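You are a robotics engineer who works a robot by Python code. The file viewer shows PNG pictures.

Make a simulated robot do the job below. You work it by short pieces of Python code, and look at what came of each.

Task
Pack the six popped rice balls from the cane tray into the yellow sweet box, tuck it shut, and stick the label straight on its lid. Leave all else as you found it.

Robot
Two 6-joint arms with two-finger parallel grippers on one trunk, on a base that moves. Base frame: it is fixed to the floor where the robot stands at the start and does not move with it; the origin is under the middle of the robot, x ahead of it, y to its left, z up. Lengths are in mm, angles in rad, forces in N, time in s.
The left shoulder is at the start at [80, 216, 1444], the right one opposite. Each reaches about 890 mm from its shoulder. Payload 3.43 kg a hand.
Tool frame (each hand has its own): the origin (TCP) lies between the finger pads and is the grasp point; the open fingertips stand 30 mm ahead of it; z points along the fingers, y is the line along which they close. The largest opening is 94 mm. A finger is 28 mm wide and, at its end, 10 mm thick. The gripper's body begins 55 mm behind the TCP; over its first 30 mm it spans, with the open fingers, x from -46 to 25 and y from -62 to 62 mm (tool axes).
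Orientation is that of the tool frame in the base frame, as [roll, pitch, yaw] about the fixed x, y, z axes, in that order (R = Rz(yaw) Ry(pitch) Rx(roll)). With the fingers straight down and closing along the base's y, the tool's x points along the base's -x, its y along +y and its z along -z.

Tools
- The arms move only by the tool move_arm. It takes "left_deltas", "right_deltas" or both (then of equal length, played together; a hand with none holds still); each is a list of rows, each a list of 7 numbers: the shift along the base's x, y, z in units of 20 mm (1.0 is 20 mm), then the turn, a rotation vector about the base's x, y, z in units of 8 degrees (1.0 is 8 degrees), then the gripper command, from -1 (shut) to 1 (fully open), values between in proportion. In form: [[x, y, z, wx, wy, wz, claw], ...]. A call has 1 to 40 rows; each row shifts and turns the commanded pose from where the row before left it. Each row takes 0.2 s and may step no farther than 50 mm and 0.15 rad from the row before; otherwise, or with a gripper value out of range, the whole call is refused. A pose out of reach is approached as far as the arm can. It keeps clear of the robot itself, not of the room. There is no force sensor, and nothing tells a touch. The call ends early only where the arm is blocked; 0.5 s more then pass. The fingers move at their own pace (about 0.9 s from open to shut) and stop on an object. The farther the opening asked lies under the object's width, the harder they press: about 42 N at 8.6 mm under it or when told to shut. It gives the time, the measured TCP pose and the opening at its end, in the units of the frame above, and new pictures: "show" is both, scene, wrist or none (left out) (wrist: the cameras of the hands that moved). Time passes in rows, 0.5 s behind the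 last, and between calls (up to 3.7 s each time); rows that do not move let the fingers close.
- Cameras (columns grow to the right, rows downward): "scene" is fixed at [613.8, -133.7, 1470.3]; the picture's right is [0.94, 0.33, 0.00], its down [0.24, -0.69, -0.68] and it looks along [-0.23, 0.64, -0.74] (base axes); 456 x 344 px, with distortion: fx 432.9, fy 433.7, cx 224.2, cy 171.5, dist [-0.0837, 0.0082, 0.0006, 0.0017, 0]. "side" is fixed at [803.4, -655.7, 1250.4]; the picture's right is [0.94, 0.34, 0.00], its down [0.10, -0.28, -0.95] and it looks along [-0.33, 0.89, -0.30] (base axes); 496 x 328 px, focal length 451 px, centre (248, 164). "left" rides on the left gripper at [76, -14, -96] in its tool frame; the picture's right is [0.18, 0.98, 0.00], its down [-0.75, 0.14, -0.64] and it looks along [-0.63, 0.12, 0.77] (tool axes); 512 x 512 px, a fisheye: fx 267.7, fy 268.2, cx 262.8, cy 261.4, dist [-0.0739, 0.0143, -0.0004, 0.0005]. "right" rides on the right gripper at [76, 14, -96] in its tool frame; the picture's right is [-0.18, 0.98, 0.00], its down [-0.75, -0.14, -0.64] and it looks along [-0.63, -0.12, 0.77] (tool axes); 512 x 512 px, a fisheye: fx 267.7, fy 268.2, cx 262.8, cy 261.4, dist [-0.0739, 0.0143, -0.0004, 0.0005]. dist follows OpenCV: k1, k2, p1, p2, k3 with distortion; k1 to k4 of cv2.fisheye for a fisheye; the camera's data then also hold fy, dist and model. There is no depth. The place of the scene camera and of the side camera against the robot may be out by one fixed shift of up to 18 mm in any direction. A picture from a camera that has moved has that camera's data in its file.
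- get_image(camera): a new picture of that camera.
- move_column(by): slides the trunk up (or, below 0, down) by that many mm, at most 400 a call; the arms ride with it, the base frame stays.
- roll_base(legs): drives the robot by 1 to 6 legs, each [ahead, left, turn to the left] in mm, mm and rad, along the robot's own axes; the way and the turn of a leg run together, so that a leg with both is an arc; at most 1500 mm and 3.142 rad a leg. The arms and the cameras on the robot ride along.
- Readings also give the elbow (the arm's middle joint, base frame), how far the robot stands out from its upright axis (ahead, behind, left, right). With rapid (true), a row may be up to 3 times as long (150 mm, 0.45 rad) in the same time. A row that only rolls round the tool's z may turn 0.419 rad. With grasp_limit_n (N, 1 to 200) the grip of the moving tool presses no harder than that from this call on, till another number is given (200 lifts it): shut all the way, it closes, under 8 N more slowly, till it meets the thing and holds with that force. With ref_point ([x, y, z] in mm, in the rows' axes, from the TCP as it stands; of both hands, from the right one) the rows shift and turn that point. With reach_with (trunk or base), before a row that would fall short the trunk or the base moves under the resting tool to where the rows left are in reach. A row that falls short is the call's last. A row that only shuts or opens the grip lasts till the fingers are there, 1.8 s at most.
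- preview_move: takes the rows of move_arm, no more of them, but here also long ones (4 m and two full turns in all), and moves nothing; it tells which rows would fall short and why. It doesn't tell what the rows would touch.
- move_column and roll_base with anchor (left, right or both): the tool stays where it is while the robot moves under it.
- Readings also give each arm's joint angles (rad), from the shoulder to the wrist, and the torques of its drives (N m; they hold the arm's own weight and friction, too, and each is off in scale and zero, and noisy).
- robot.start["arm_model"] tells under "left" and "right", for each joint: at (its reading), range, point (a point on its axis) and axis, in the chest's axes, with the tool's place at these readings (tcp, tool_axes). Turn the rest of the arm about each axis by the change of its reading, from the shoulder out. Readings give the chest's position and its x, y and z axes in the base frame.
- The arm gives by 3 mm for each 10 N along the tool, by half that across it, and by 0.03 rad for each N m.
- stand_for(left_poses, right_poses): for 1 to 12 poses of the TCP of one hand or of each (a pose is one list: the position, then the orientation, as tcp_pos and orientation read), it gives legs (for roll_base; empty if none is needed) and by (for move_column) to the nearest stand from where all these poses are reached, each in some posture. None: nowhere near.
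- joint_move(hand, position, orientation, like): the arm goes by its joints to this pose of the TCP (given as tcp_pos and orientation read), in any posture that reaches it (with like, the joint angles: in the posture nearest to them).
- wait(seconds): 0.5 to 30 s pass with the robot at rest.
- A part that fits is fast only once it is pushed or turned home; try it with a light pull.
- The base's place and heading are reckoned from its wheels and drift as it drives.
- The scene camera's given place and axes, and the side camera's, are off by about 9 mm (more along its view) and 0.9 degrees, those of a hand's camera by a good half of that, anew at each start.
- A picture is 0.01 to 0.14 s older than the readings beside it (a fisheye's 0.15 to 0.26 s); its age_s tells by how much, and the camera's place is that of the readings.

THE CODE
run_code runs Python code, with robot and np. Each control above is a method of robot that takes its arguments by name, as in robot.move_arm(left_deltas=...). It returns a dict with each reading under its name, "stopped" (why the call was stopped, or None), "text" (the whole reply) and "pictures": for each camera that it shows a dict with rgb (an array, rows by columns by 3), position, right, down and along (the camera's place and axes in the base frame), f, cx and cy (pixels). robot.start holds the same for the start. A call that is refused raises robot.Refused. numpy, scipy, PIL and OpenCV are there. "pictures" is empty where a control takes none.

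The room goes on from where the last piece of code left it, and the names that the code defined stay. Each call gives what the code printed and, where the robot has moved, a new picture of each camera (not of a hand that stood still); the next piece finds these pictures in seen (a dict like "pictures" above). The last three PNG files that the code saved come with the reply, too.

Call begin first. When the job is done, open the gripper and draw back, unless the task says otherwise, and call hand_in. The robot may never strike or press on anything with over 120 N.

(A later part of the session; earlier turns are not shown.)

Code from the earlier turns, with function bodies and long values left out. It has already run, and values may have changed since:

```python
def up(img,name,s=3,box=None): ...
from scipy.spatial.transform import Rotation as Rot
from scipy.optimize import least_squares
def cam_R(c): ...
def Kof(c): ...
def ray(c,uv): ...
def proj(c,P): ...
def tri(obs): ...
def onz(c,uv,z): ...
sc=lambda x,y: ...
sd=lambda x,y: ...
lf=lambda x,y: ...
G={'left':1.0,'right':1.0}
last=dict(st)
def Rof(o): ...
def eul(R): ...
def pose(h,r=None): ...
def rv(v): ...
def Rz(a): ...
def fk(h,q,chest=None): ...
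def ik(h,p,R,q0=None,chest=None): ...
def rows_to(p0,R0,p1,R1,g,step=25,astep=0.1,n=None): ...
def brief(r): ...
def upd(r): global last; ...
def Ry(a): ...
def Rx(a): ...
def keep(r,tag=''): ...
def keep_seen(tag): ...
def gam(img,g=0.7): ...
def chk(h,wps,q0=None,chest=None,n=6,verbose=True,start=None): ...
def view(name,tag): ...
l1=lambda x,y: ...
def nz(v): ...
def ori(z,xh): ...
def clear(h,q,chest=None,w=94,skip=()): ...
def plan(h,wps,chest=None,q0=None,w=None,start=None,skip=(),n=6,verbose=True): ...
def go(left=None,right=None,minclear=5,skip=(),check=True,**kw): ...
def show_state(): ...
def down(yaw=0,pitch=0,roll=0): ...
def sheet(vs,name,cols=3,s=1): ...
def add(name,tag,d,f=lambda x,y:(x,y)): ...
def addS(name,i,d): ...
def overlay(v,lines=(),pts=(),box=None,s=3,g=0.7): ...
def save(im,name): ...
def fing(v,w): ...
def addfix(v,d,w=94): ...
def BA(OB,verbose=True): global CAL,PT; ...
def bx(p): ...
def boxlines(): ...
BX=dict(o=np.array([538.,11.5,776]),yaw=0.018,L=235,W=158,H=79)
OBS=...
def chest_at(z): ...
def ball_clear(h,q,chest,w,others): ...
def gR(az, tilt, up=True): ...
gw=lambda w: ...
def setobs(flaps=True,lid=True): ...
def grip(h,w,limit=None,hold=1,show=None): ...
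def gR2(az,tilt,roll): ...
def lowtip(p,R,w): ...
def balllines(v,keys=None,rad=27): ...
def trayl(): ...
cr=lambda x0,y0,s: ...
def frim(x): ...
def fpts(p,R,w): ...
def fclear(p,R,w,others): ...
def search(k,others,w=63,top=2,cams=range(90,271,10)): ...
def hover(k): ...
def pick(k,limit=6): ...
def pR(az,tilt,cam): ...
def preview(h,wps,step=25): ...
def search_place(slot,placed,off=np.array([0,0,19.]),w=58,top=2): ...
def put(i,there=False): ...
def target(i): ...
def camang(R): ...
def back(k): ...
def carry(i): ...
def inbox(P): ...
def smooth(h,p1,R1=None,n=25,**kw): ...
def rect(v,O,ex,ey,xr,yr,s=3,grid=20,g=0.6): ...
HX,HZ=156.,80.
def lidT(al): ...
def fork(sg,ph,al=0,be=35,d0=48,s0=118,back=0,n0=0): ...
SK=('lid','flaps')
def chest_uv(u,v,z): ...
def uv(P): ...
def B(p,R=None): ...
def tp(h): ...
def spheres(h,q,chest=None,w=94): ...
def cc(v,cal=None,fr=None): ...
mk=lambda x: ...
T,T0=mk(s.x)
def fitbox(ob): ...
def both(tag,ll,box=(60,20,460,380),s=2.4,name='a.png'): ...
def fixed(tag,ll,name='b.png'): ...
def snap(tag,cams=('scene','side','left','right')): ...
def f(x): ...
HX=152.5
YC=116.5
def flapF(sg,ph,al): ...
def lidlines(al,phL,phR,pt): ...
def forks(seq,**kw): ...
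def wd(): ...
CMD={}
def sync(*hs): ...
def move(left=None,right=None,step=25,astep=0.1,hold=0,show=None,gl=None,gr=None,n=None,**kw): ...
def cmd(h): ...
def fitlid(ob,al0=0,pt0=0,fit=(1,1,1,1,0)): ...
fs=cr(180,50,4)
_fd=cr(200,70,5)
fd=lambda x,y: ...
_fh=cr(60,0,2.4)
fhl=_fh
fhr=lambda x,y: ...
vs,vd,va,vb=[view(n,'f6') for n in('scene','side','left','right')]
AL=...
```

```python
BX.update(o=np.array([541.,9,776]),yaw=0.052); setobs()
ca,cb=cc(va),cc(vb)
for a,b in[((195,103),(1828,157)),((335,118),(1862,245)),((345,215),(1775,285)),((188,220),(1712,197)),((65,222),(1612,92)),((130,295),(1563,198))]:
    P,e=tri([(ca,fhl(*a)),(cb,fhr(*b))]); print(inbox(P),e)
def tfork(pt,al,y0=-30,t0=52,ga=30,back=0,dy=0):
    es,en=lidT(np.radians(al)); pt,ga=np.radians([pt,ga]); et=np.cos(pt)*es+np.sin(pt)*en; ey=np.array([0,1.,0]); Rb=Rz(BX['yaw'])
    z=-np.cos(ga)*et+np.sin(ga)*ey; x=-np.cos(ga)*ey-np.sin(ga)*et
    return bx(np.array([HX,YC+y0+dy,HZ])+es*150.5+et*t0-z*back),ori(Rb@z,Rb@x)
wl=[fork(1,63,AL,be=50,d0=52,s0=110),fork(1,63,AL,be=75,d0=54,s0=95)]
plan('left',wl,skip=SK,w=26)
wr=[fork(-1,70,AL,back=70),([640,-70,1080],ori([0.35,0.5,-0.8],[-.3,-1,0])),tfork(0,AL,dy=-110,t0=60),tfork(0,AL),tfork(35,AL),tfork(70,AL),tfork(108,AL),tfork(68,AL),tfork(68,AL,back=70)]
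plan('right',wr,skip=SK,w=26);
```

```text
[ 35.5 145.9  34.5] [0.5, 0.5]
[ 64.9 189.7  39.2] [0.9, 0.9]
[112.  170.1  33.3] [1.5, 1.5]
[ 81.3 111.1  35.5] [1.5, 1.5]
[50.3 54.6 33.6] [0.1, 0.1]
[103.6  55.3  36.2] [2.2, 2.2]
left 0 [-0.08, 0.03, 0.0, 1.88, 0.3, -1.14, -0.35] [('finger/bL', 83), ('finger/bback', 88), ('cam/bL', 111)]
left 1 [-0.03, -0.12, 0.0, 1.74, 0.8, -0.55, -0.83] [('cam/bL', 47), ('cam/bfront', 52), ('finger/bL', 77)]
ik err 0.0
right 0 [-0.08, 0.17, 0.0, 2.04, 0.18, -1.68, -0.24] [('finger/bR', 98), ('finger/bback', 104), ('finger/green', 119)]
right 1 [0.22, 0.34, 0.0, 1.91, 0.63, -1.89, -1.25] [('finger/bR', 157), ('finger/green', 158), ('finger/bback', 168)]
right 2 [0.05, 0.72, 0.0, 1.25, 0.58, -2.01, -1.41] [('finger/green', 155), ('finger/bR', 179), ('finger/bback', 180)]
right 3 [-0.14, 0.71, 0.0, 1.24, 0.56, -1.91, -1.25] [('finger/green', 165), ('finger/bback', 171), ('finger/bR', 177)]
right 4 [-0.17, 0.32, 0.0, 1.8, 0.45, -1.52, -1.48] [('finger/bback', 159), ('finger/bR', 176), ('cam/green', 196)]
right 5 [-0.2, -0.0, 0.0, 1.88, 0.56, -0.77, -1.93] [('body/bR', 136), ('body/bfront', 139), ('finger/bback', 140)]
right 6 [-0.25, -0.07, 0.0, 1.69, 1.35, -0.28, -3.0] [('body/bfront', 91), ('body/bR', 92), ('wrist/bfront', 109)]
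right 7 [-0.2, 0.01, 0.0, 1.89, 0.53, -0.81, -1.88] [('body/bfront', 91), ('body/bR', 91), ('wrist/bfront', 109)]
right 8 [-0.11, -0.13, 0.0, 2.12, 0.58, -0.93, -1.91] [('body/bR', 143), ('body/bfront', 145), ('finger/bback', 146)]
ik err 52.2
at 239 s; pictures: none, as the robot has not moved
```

```python
def tfork(pt,al,y0=-30,t0=52,ga=30,back=0,dy=0,flip=1):
    es,en=lidT(np.radians(al)); pt,ga=np.radians([pt,ga]); et=np.cos(pt)*es+np.sin(pt)*en; ey=np.array([0,1.,0]); Rb=Rz(BX['yaw'])
    z=-np.cos(ga)*et+np.sin(ga)*ey; x=flip*(np.cos(ga)*ey+np.sin(ga)*et)
    return bx(np.array([HX,YC+y0+dy,HZ])+es*150.5+et*t0-z*back),ori(Rb@z,Rb@x)
for ga in(30,40):
  for zc in(1400,1450):
    ch=(np.array(last['chest position'])*[1,1,0]+[0,0,zc],np.array(last['chest axes']).T); print('ga',ga,zc)
    wr=[tfork(0,AL,dy=-110,t0=55,ga=ga),tfork(0,AL,ga=ga),tfork(35,AL,ga=ga),tfork(70,AL,ga=ga),tfork(108,AL,ga=ga)]
    plan('right',wr,skip=SK,w=26,chest=ch,start=wr[0],q0=[0,0.7,0,1.25,0.6,-1.9,1.7]);
```

```text
ga 30 1400
right 0 [0.05, 0.71, 0.0, 1.25, 0.58, -2.01, 1.73] [('finger/green', 152), ('finger/bR', 175), ('finger/bback', 176)]
right 1 [-0.14, 0.71, 0.0, 1.25, 0.56, -1.91, 1.89] [('finger/green', 162), ('finger/bback', 171), ('finger/bR', 174)]
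right 2 [-0.17, 0.32, 0.0, 1.8, 0.45, -1.52, 1.67] [('finger/bback', 159), ('finger/bR', 176), ('body/bR', 192)]
right 3 [-0.2, -0.0, 0.0, 1.88, 0.56, -0.77, 1.22] [('body/bR', 130), ('body/bfront', 138), ('finger/bback', 140)]
right 4 [-0.21, -0.02, 0.0, 1.42, 2.37, -0.53, -0.91] [('body/bfront', 50), ('body/bR', 52), ('fore/bfront', 56)]
ik err 0.3
ga 30 1450
right 0 [0.05, 0.68, 0.0, 1.15, 0.55, -1.9, 1.66] [('finger/green', 152), ('finger/bR', 175), ('finger/bback', 176)]
right 1 [-0.14, 0.68, 0.0, 1.15, 0.54, -1.79, 1.82] [('finger/green', 162), ('finger/bback', 171), ('finger/bR', 174)]
right 2 [-0.17, 0.27, 0.0, 1.7, 0.46, -1.39, 1.6] [('finger/bback', 159), ('finger/bR', 176), ('body/bR', 192)]
right 3 [-0.2, -0.02, 0.0, 1.74, 0.66, -0.64, 1.08] [('body/bR', 130), ('body/bfront', 138), ('finger/bback', 140)]
right 4 [-0.21, 0.04, 0.0, 1.19, 2.53, -0.67, -1.11] [('body/bfront', 50), ('body/bR', 52), ('fore/bfront', 56)]
ik err 0.0
ga 40 1400
right 0 [0.1, 0.7, 0.0, 1.2, 0.75, -1.96, 1.73] [('finger/green', 155), ('body/green', 176), ('finger/bR', 176)]
right 1 [-0.09, 0.68, 0.0, 1.23, 0.73, -1.85, 1.87] [('finger/green', 165), ('finger/bback', 172), ('finger/bR', 175)]
right 2 [-0.1, 0.32, 0.0, 1.74, 0.67, -1.49, 1.57] [('finger/bback', 160), ('finger/bR', 178), ('body/bR', 182)]
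right 3 [-0.12, 0.03, 0.0, 1.81, 0.87, -0.88, 0.96] [('body/bR', 125), ('body/bfront', 138), ('finger/bback', 140)]
right 4 [-0.12, 0.03, 0.0, 1.39, 2.06, -0.72, -0.64] [('body/bR', 52), ('body/bfront', 55), ('fore/bfront', 62)]
ik err 0.0
ga 40 1450
right 0 [0.1, 0.68, 0.0, 1.09, 0.72, -1.86, 1.63] [('finger/green', 155), ('body/green', 176), ('finger/bR', 176)]
right 1 [-0.09, 0.66, 0.0, 1.12, 0.71, -1.74, 1.78] [('finger/green', 165), ('finger/bback', 172), ('finger/bR', 175)]
right 2 [-0.1, 0.28, 0.0, 1.63, 0.68, -1.38, 1.48] [('finger/bback', 160), ('finger/bR', 178), ('body/bR', 182)]
right 3 [-0.12, 0.02, 0.0, 1.67, 0.98, -0.79, 0.79] [('body/bR', 125), ('body/bfront', 138), ('finger/bback', 140)]
right 4 [-0.12, 0.08, 0.0, 1.16, 2.21, -0.82, -0.85] [('body/bR', 52), ('body/bfront', 55), ('fore/bfront', 62)]
ik err 0.0
at 239 s; pictures: none, as the robot has not moved
```

```python
r=upd(robot.move_column(by=40,anchor='both')); sync()
TK=dict(ga=40,y0=-30,t0=60)
wr=[fork(-1,70,AL,back=80),([610,-40,1085],ori([0.5,0.35,-0.8],[-.8,.6,0])),([660,0,1120],ori([0.15,0.62,-0.75],[-.1,1,0.5])),tfork(0,AL,back=62,**TK)]
e,wc,_=plan('right',wr,w=26,skip=(('finger','flaps'),('finger','lid')))
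go(left=wl,check=False,step=12,astep=0.08)
go(left=wl[-1],gl=gw(0),hold=5,grasp_limit_n=30,check=False)
if e<2: go(right=wr,check=False,step=25,gr=gw(30),hold=1)
snap('g0'); show_state()
both('g0',lidlines(AL,63,70,0),box=(60,0,460,360)); fixed('g0',boxlines()+lidlines(AL,63,70,0))
```

```text
right 0 [-0.07, 0.12, 0.0, 2.0, 0.18, -1.6, -0.26] [('body/lid', 43), ('body/flaps', 50), ('wrist/lid', 77)]
right 1 [0.09, 0.13, 0.0, 2.1, 0.4, -1.68, 0.78] [('body/lid', 86), ('body/flaps', 121), ('wrist/lid', 129)]
right 2 [0.1, 0.46, 0.0, 1.7, 0.75, -1.93, 1.76] [('body/lid', 113), ('body/flaps', 143), ('wrist/lid', 147)]
right 3 [-0.02, 0.71, 0.0, 1.24, 0.75, -1.92, 1.85] [('body/lid', 64), ('wrist/lid', 106), ('body/flaps', 131)]
ik err 0.0
left [639.3 259.4 952.5] z [0.87, -0.39, -0.31] x [-0.29, 0.11, -0.95] w 6.3 q [-0.04, -0.1, 0.0, 1.61, 0.95, -0.46, -1.0]
right [ 706.9   62.6 1114.9] z [-0.08, 0.64, -0.76] x [0.0, 0.77, 0.64] w 29.9 q [-0.02, 0.71, 0.0, 1.24, 0.76, -1.92, 1.85]
chest [  69.6  131.7 1438. ] t 251.6
at 252 s; pictures: scene, right, left, side, a.png, b.png
```

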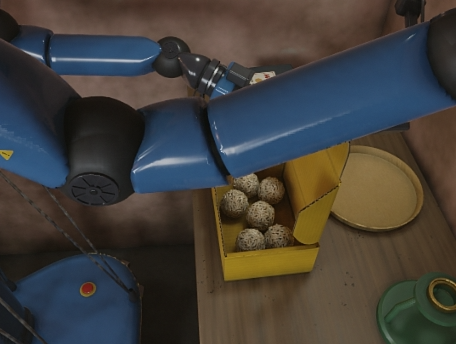

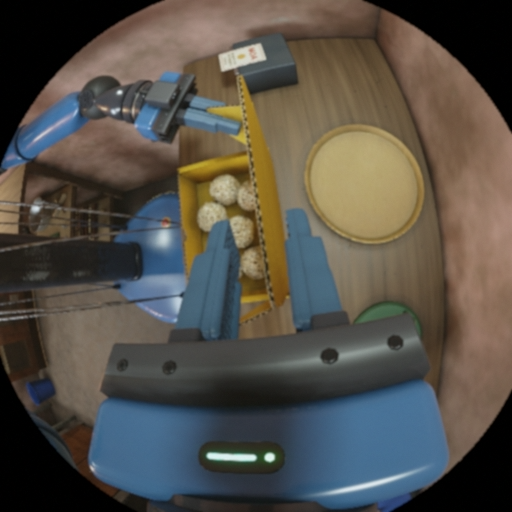

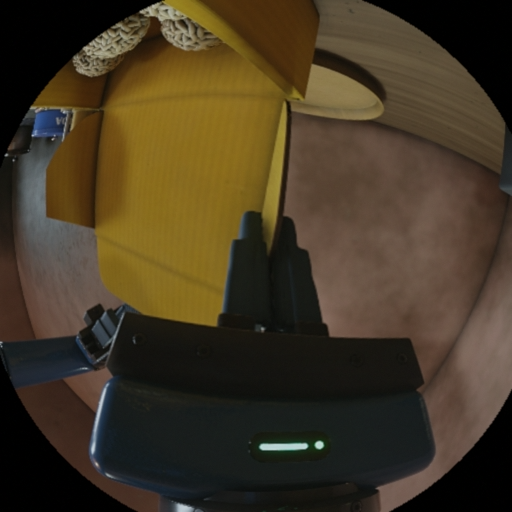

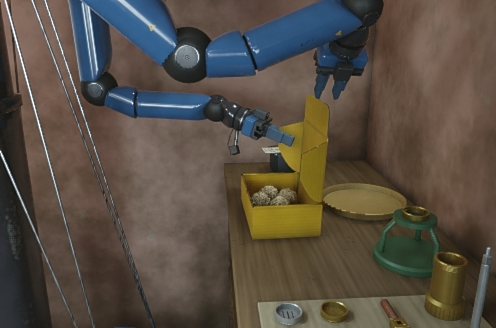

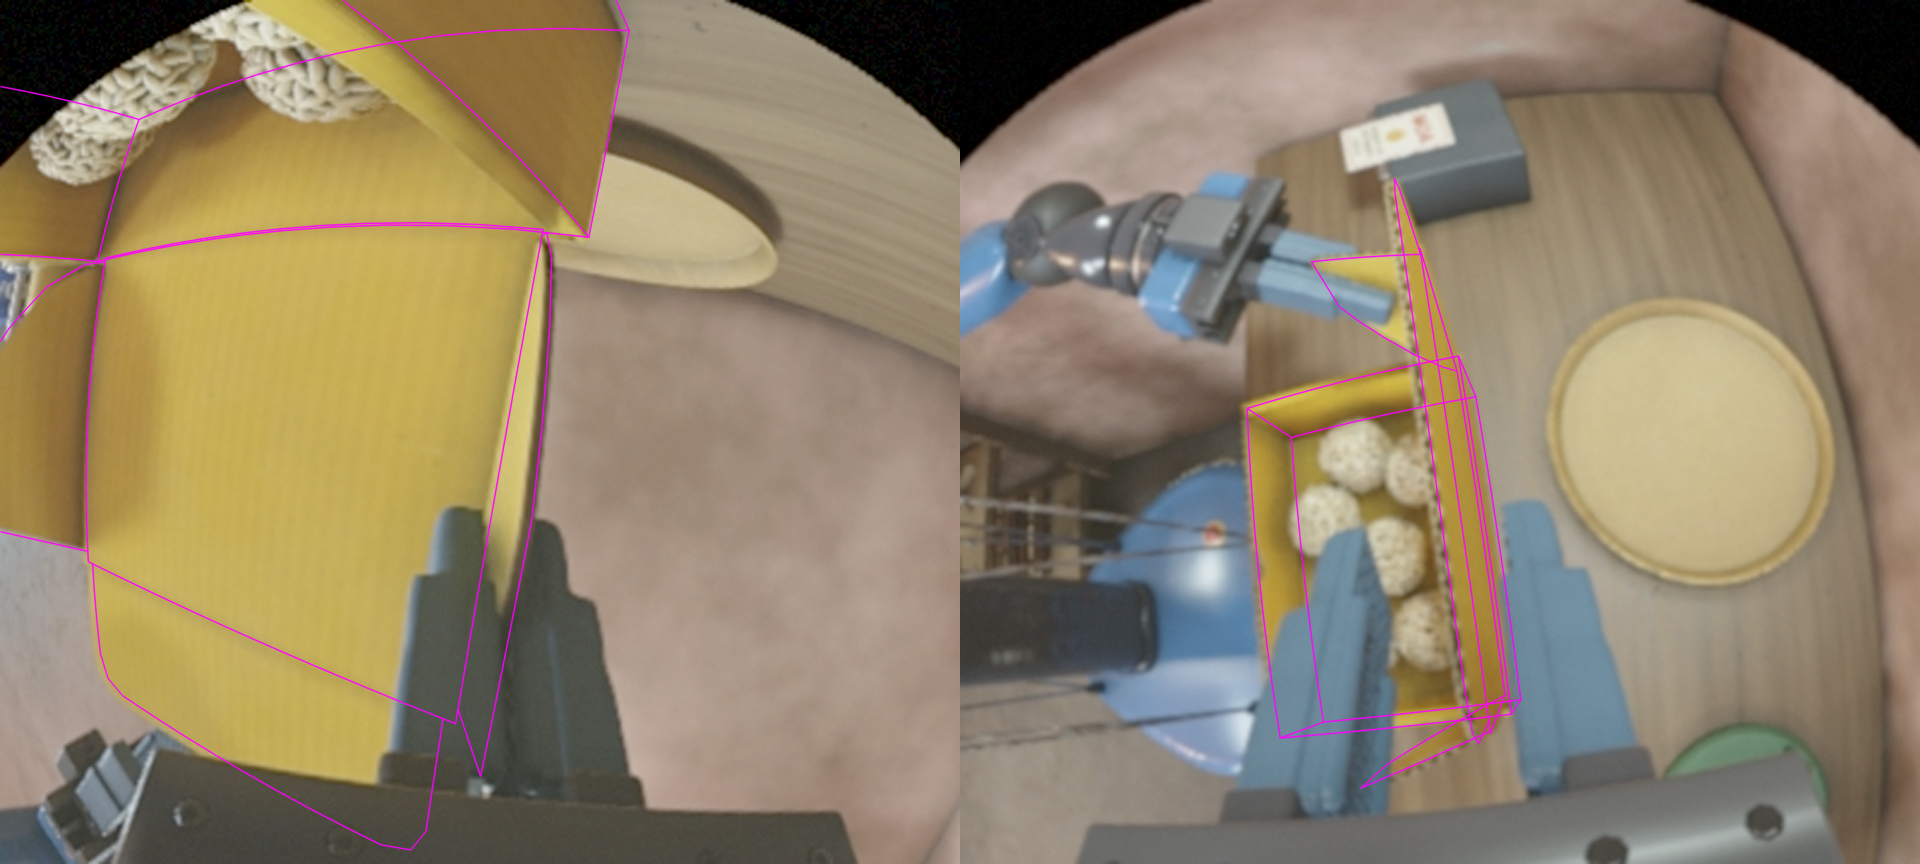

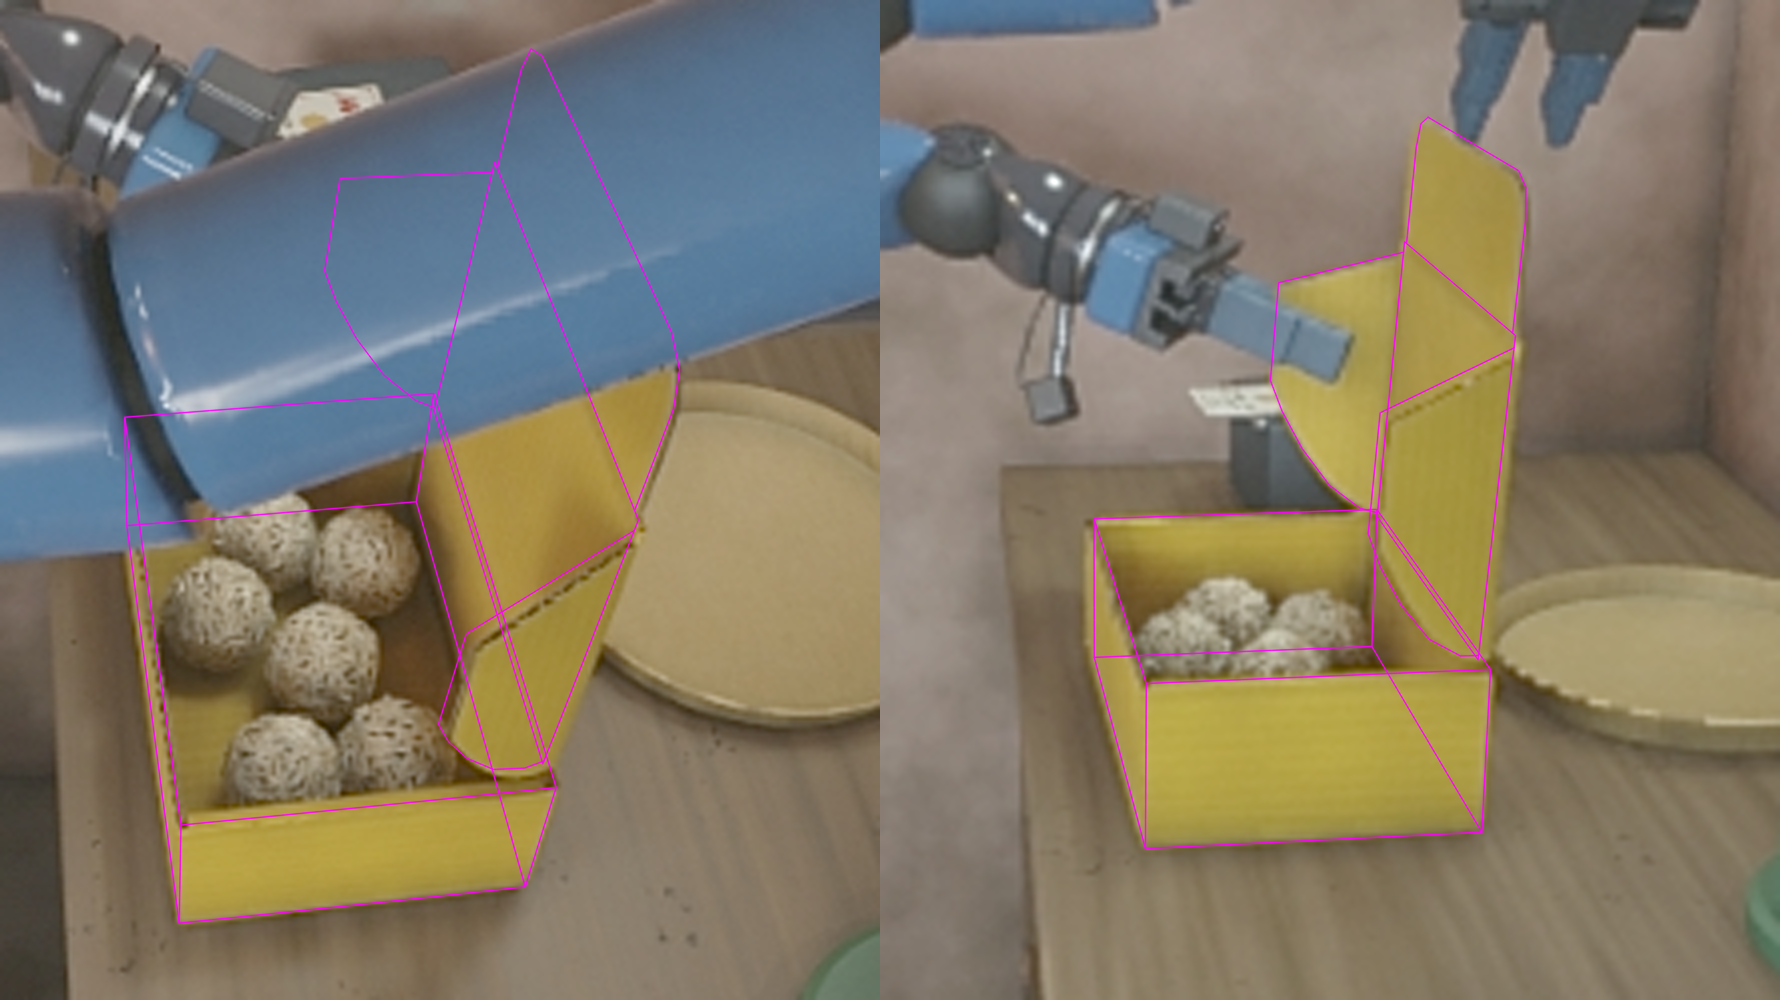

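```python
go(right=tfork(0,AL,**TK),check=False,step=12)
go(right=tfork(0,AL,**TK),check=False,gr=gw(6),hold=5,grasp_limit_n=25); print(wd())
go(right=[tfork(a,AL,**TK) for a in range(5,56,5)],check=False,hold=1); print(wd())
snap('g1'); both('g1',lidlines(AL,63,68,55),box=(60,0,460,360)); fixed('g1',boxlines()+lidlines(AL,63,68,55))
```

```text
off cmd right [-0.3 -1.5  2.3] [ 0.1  0.  -0.1]
(6.3, 7.0)
off cmd right [-2.  -0.1  4. ] [0.1 0.6 0. ]
(6.3, 7.5)
at 259 s; pictures: scene, right, side, a.png, b.png
```

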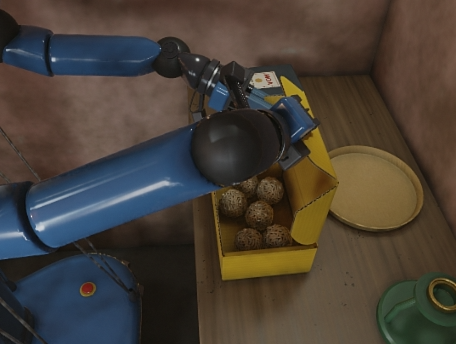

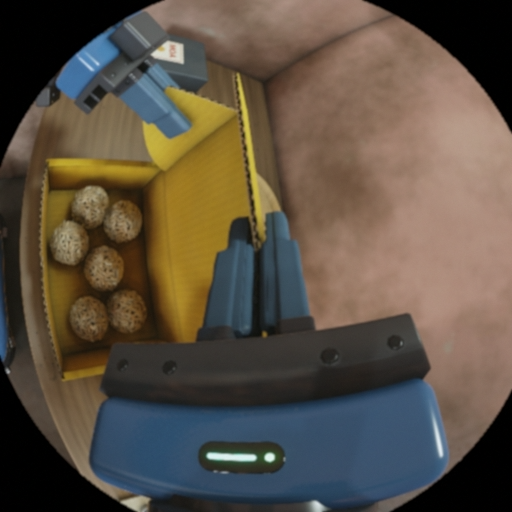

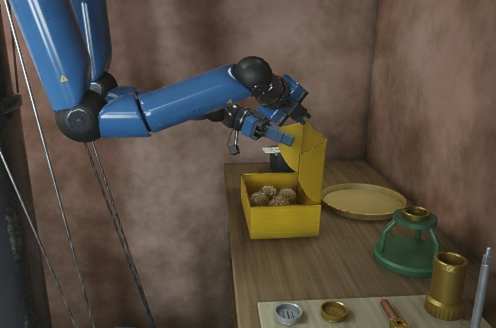

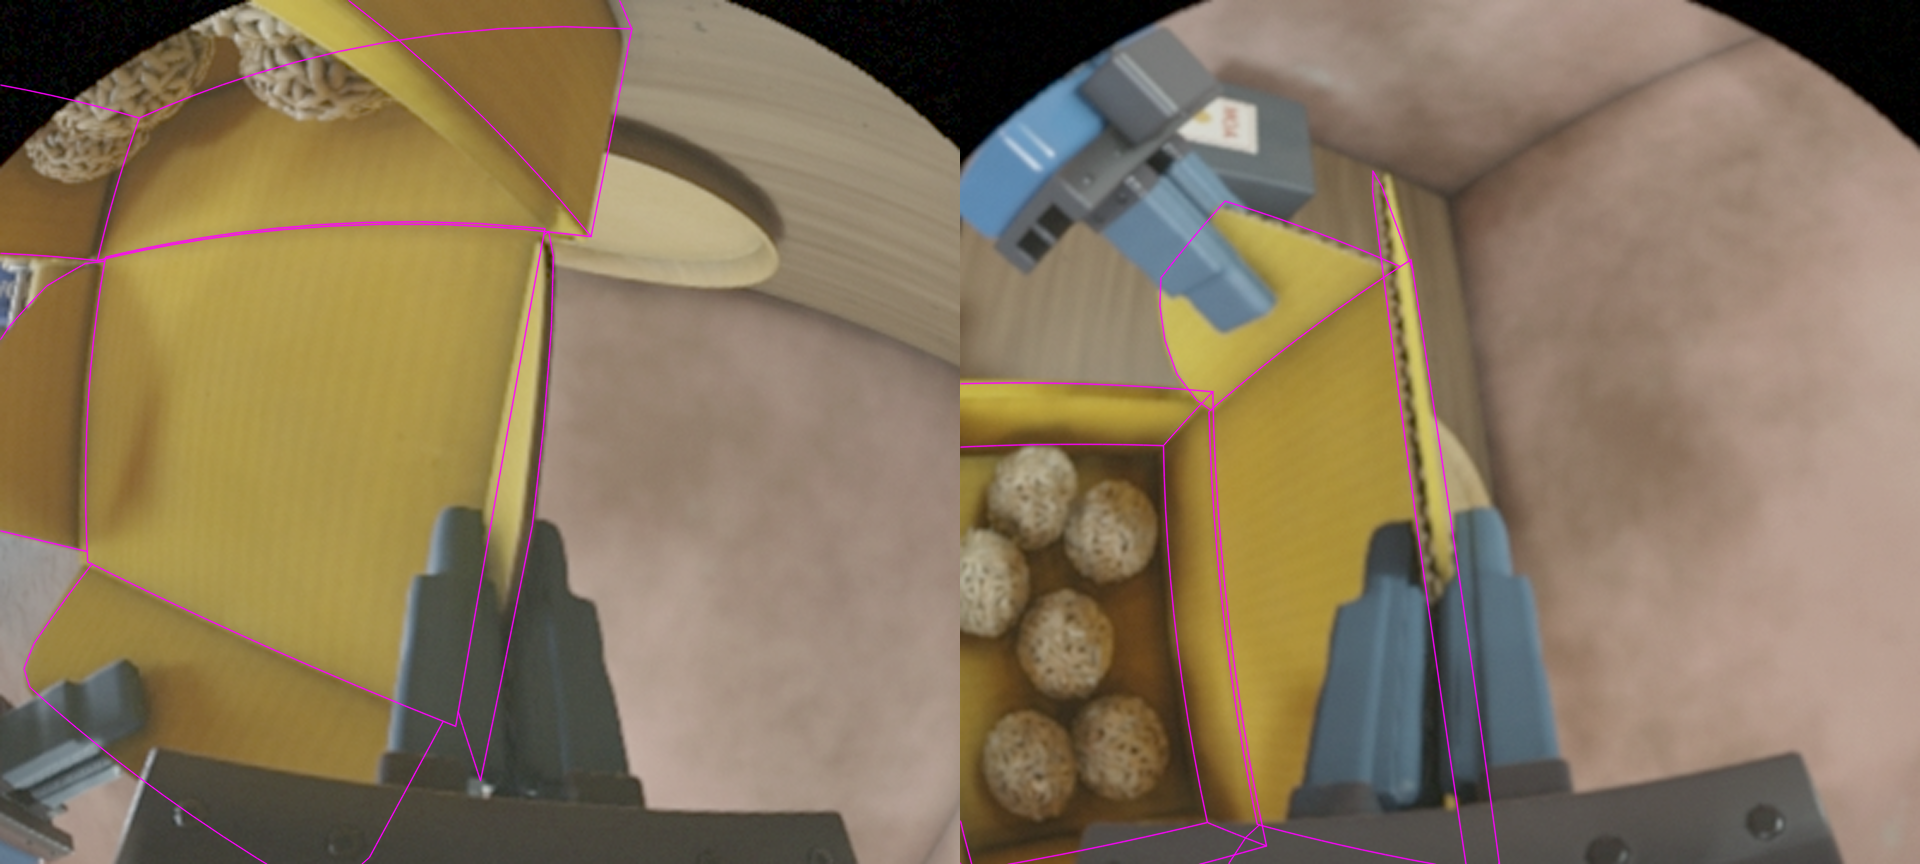

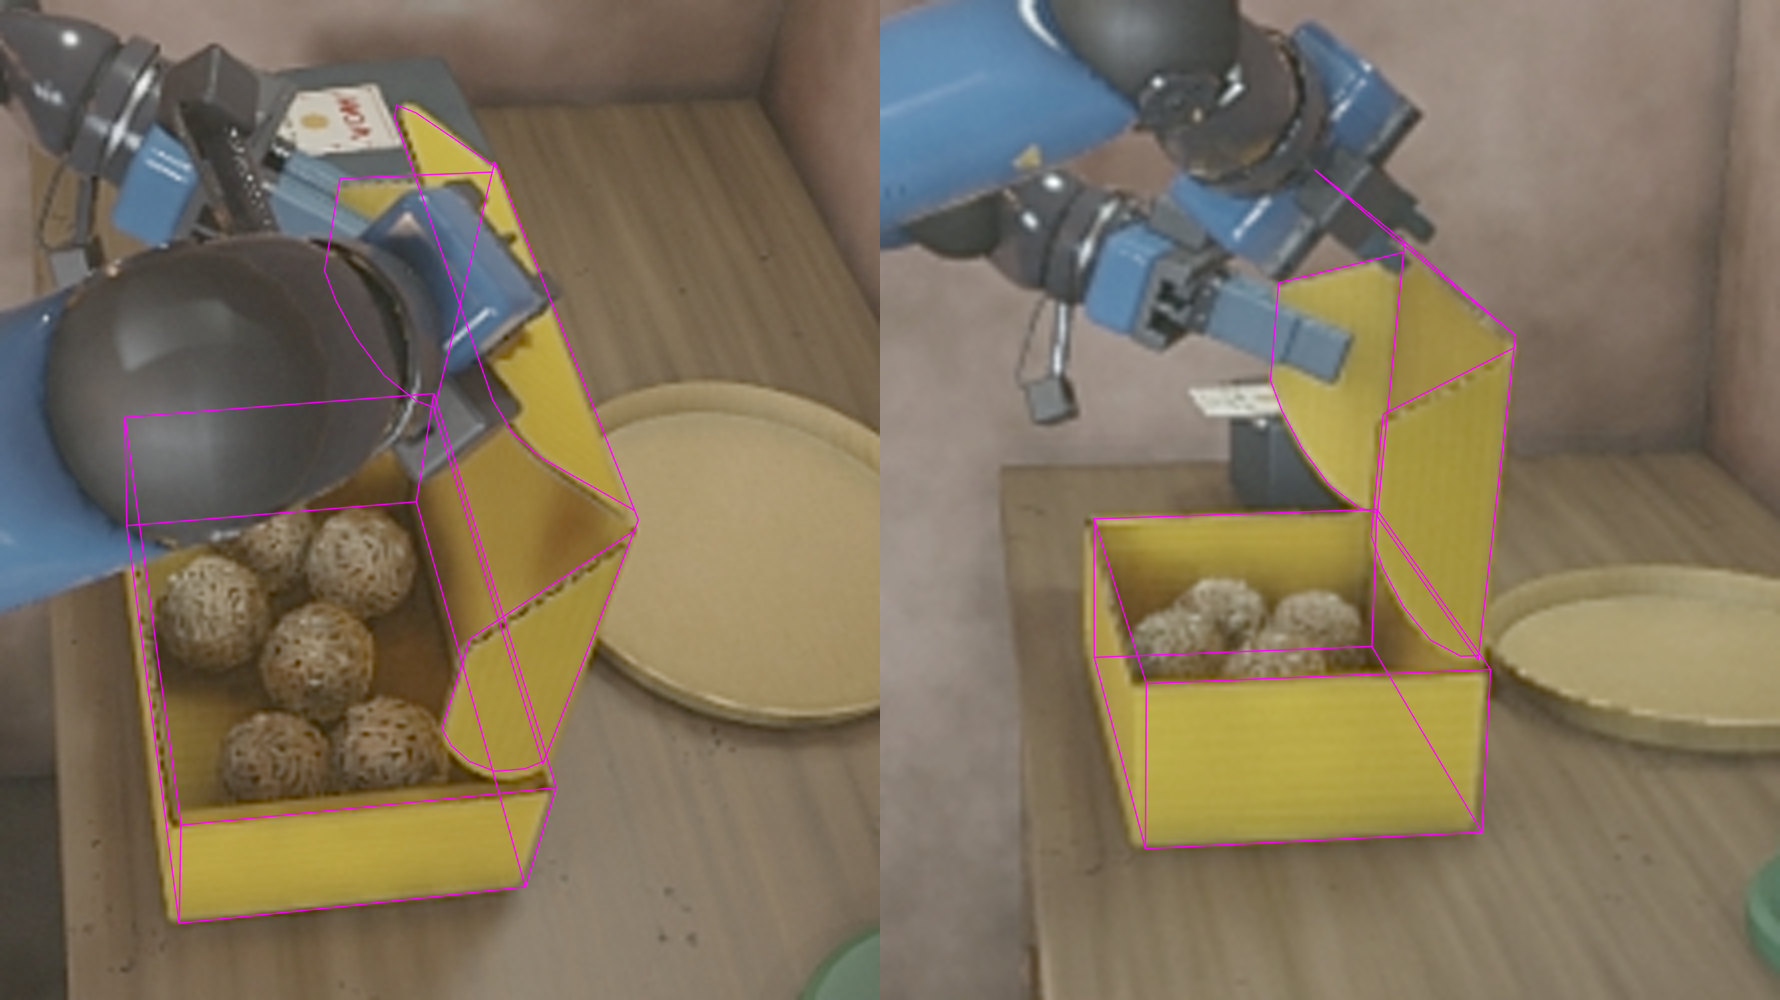

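```python
def tf(a,dz=3,**k):
    p,R=tfork(a,AL,**TK,**k); return p+[0,0,dz],R
go(right=[tf(a) for a in range(60,86,5)],check=False,hold=1); print(wd())
go(right=[tf(a) for a in list(range(89,109,4))+[108]],check=False,hold=3); print(wd())
snap('g2')
go(right=[tf(a) for a in range(103,72,-5)],check=False,hold=1)
go(right=tf(73),check=False,gr=gw(34),hold=5); snap('g3'); show_state()
both('g3',lidlines(AL,63,68,70),box=(60,0,460,360)); fixed('g2',boxlines()+lidlines(AL,63,68,106),name='c.png');fixed('g3',boxlines()+lidlines(AL,63,68,70))
```

```text
off cmd right [-2.8 -1.4  3.1] [0.1 0.4 0.3]
(6.3, 7.9)
off cmd right [-1.3 -1.3  3.3] [-0.2  0.6 -0. ]
(6.3, 7.7)
left [639.2 258.7 953.7] z [0.87, -0.39, -0.31] x [-0.29, 0.1, -0.95] w 6.3 q [-0.04, -0.1, 0.0, 1.61, 0.97, -0.46, -1.02]
right [ 640.7  100.  1032.1] z [0.68, 0.68, -0.27] x [-0.64, 0.74, 0.23] w 34.2 q [-0.12, -0.01, 0.0, 1.74, 0.99, -0.78, 0.78]
chest [  69.5  131.8 1438. ] t 265.7
at 266 s; pictures: scene, right, side, a.png, c.png, b.png
```

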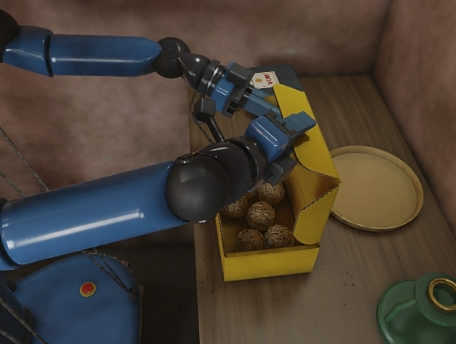

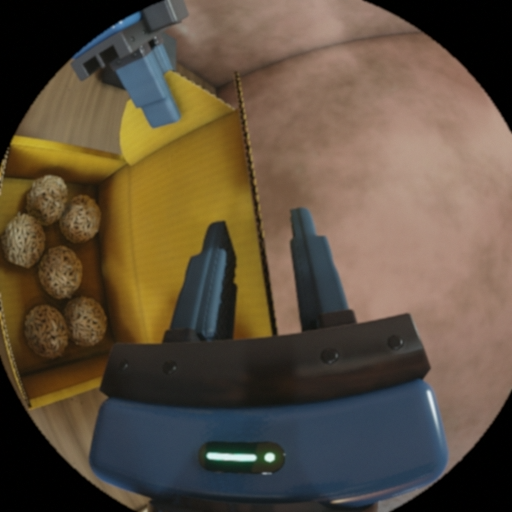

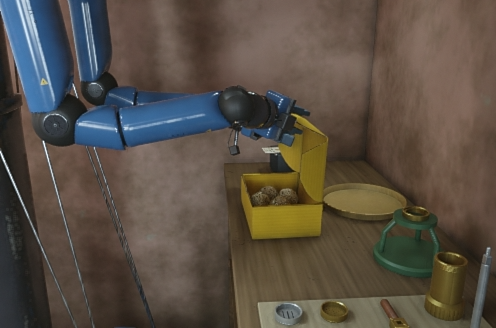

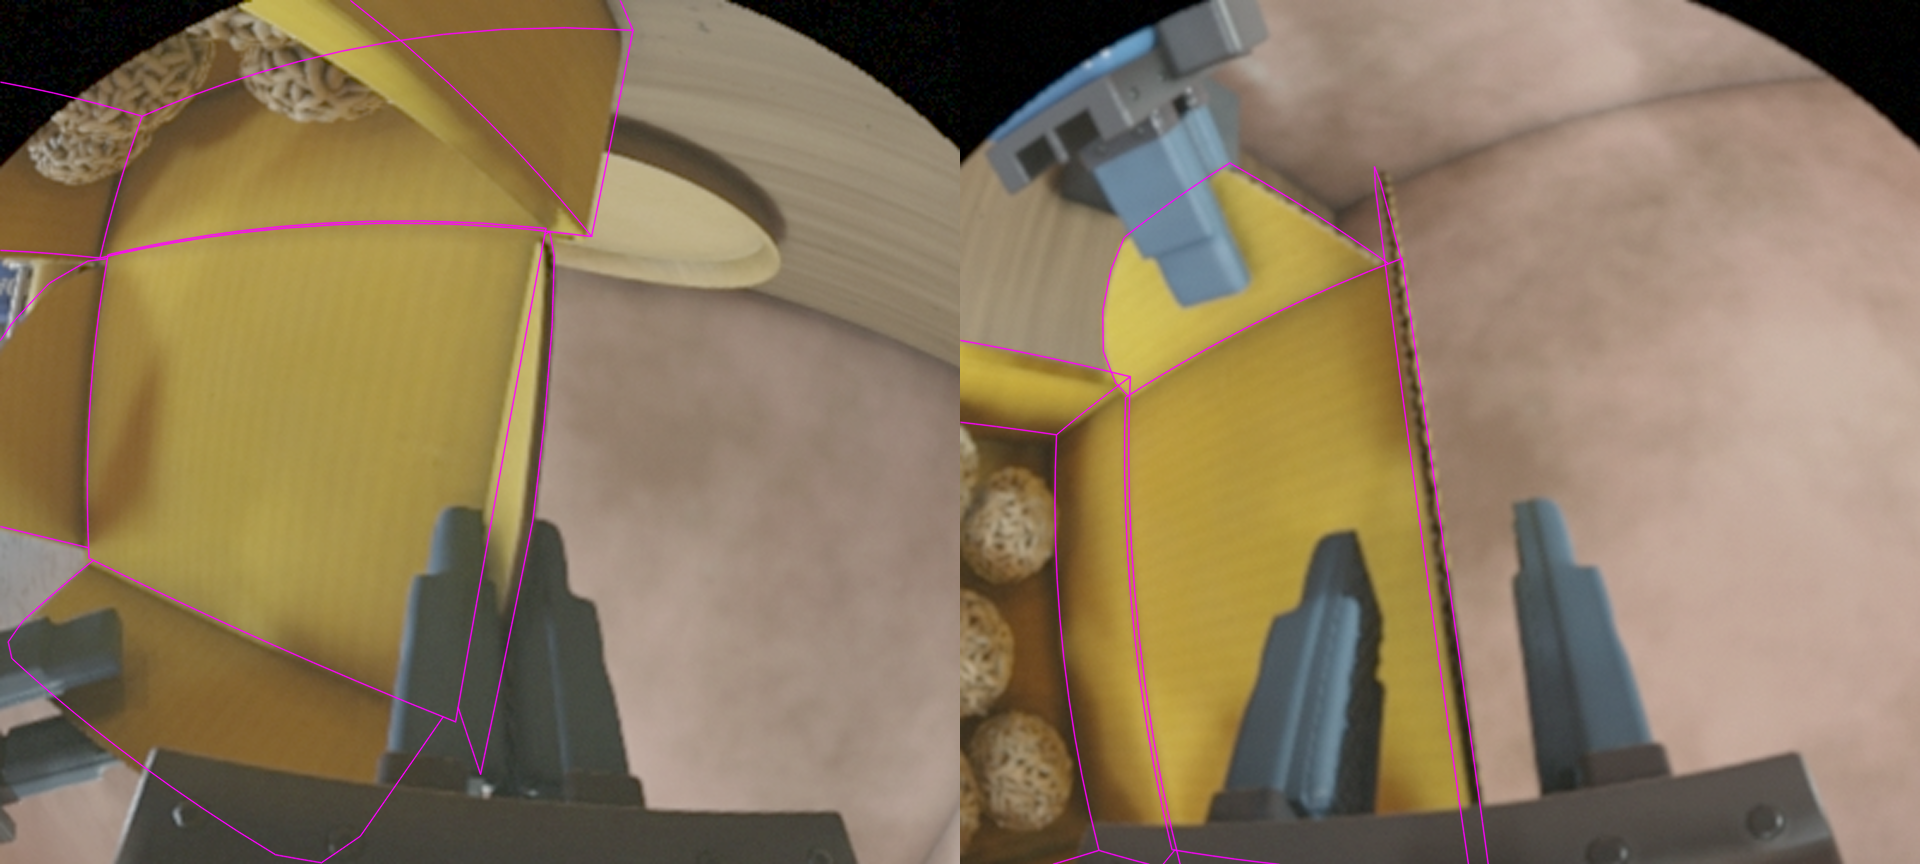

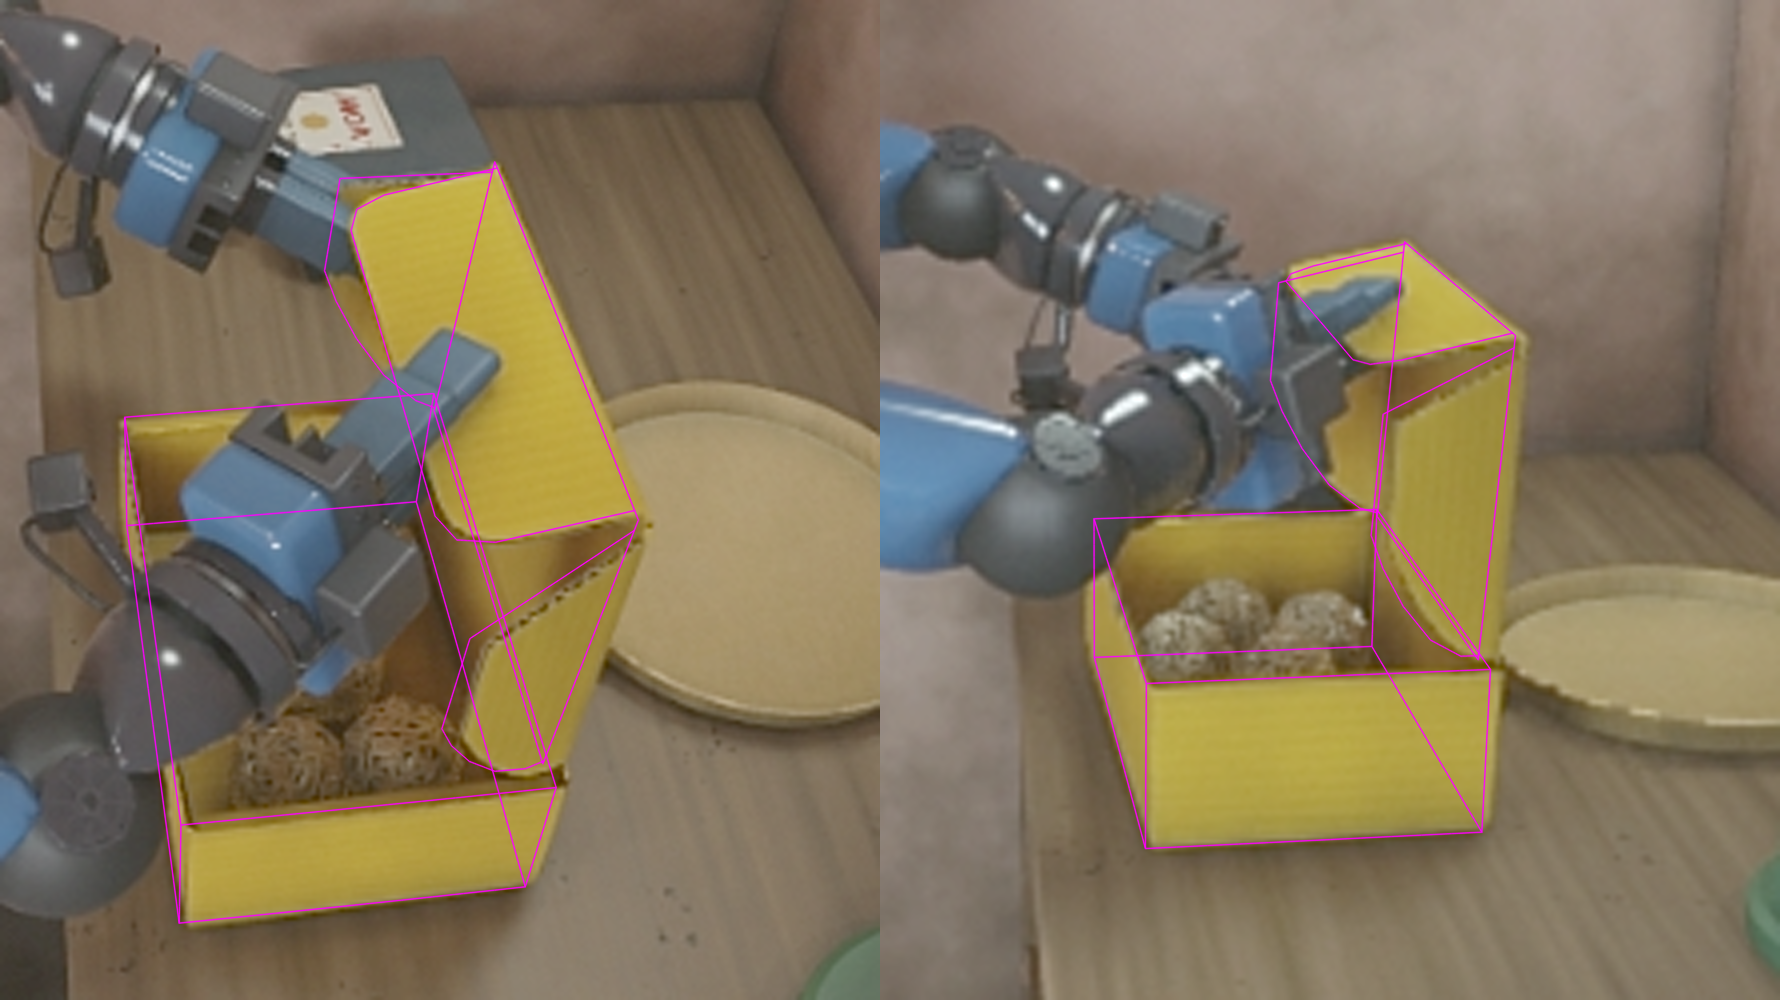

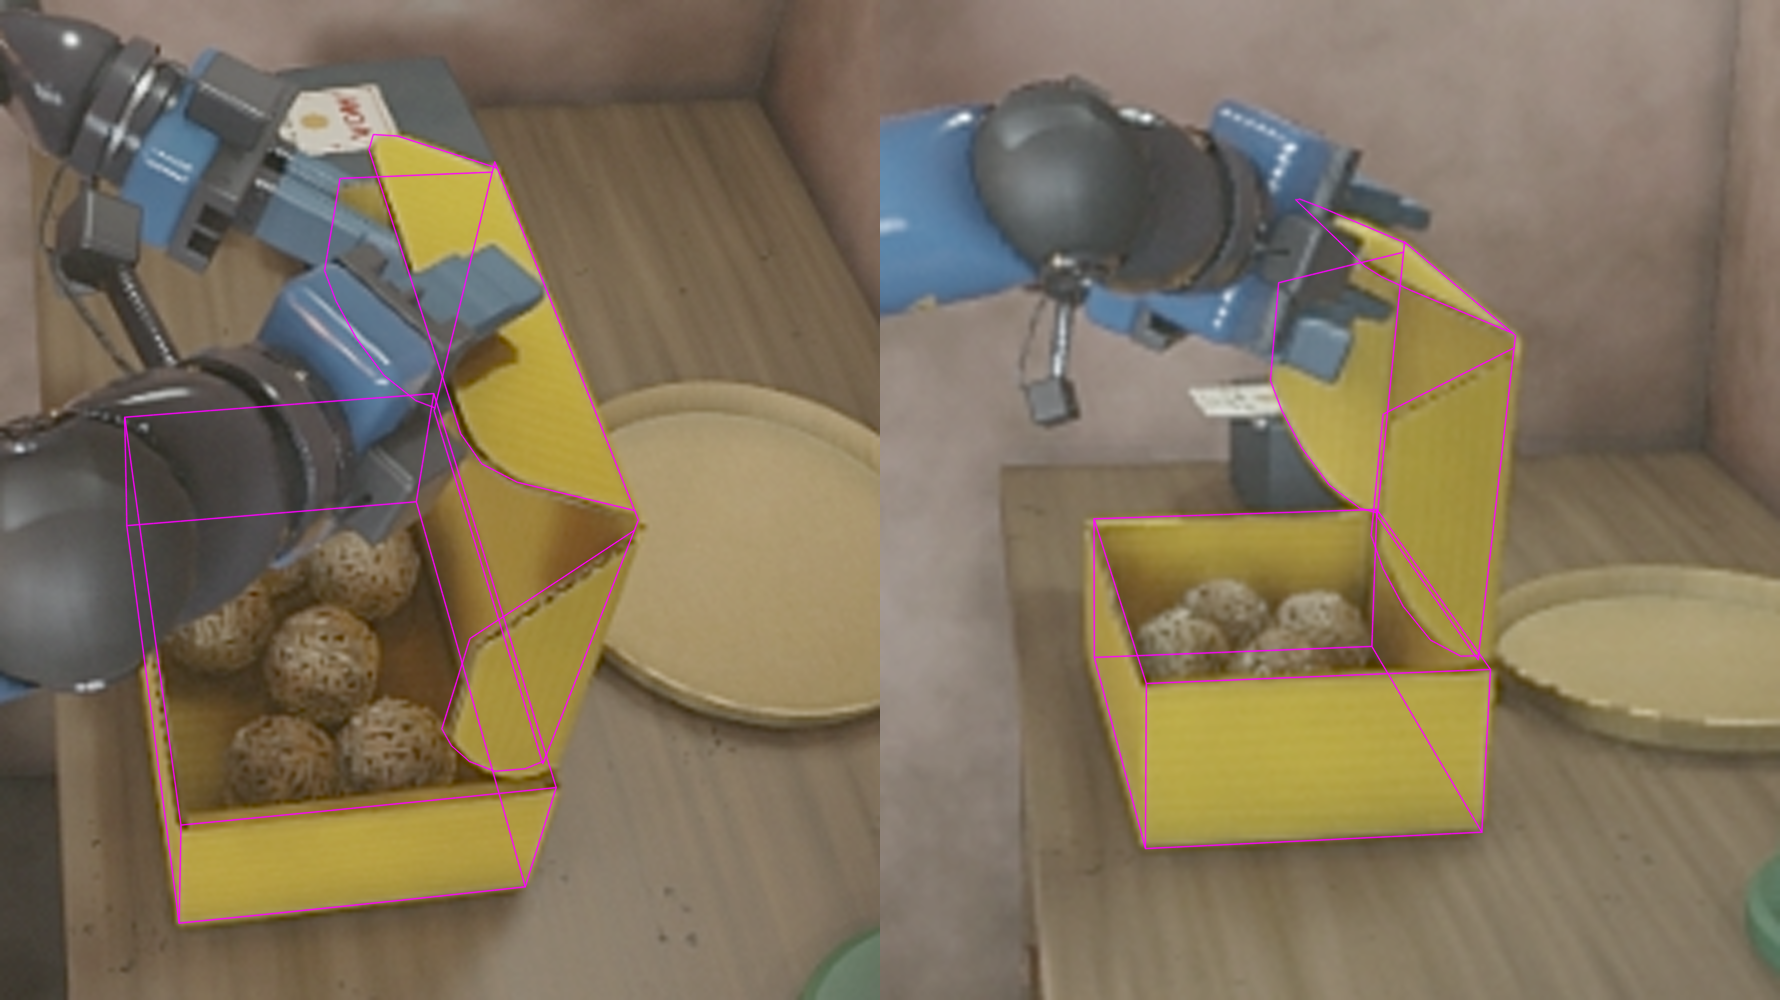

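```python
go(right=tf(71,back=75),check=False,step=15)
go(left=wl[-1],gl=gw(30),hold=5,check=False)
go(left=fork(1,63,AL,be=75,d0=54,s0=95,back=70),check=False,step=15); sync()
OBS['tuck']=(bx((85,16,222)),bx((170,217,262))); OBS['lid']=(bx((150,12,80)),bx((168,221,232))); OBS['flaps']=(bx((150,12,80)),bx((168,221,232)))
OBS['fL']=(bx((95,218,90)),bx((160,255,226))); OBS['fR']=(bx((95,-18,90)),bx((160,15,226)))
for k in('tuck','lid','flaps','fL','fR'): OBS[k]=(np.minimum(*OBS[k])-[3,0,0],np.maximum(*OBS[k])+[3,0,0])
r=go(right=[([540,40,1030],ori([.6,.3,-.7],[-.8,.5,0])),([560,100,985],down(0.05,0.12))],left=[([540,320,985],ori([.8,-.3,-.5],[0,0,-1])),([560,340,985],down(-0.6,0.4))],gr=gw(94),hold=2,minclear=3); snap('h0')
a=rect(view('right','h0'),bx((0,0,34)),Rz(BX['yaw'])[:,1],Rz(BX['yaw'])[:,0],(250,-20),(170,-20),s=3.4)
b=rect(view('scene','h0'),bx((0,0,34)),Rz(BX['yaw'])[:,1],Rz(BX['yaw'])[:,0],(250,-20),(170,-20),s=3.4)
save(np.hstack([a,b]),'a.png'); both('h0',lidlines(AL,63,68,69),box=(60,0,460,360),name='b.png')
```

```text
off cmd right [-2.4 -1.   2.5] [ 0.   0.3 -0.1]
at 275 s; pictures: scene, right, left, side, a.png, b.png
```

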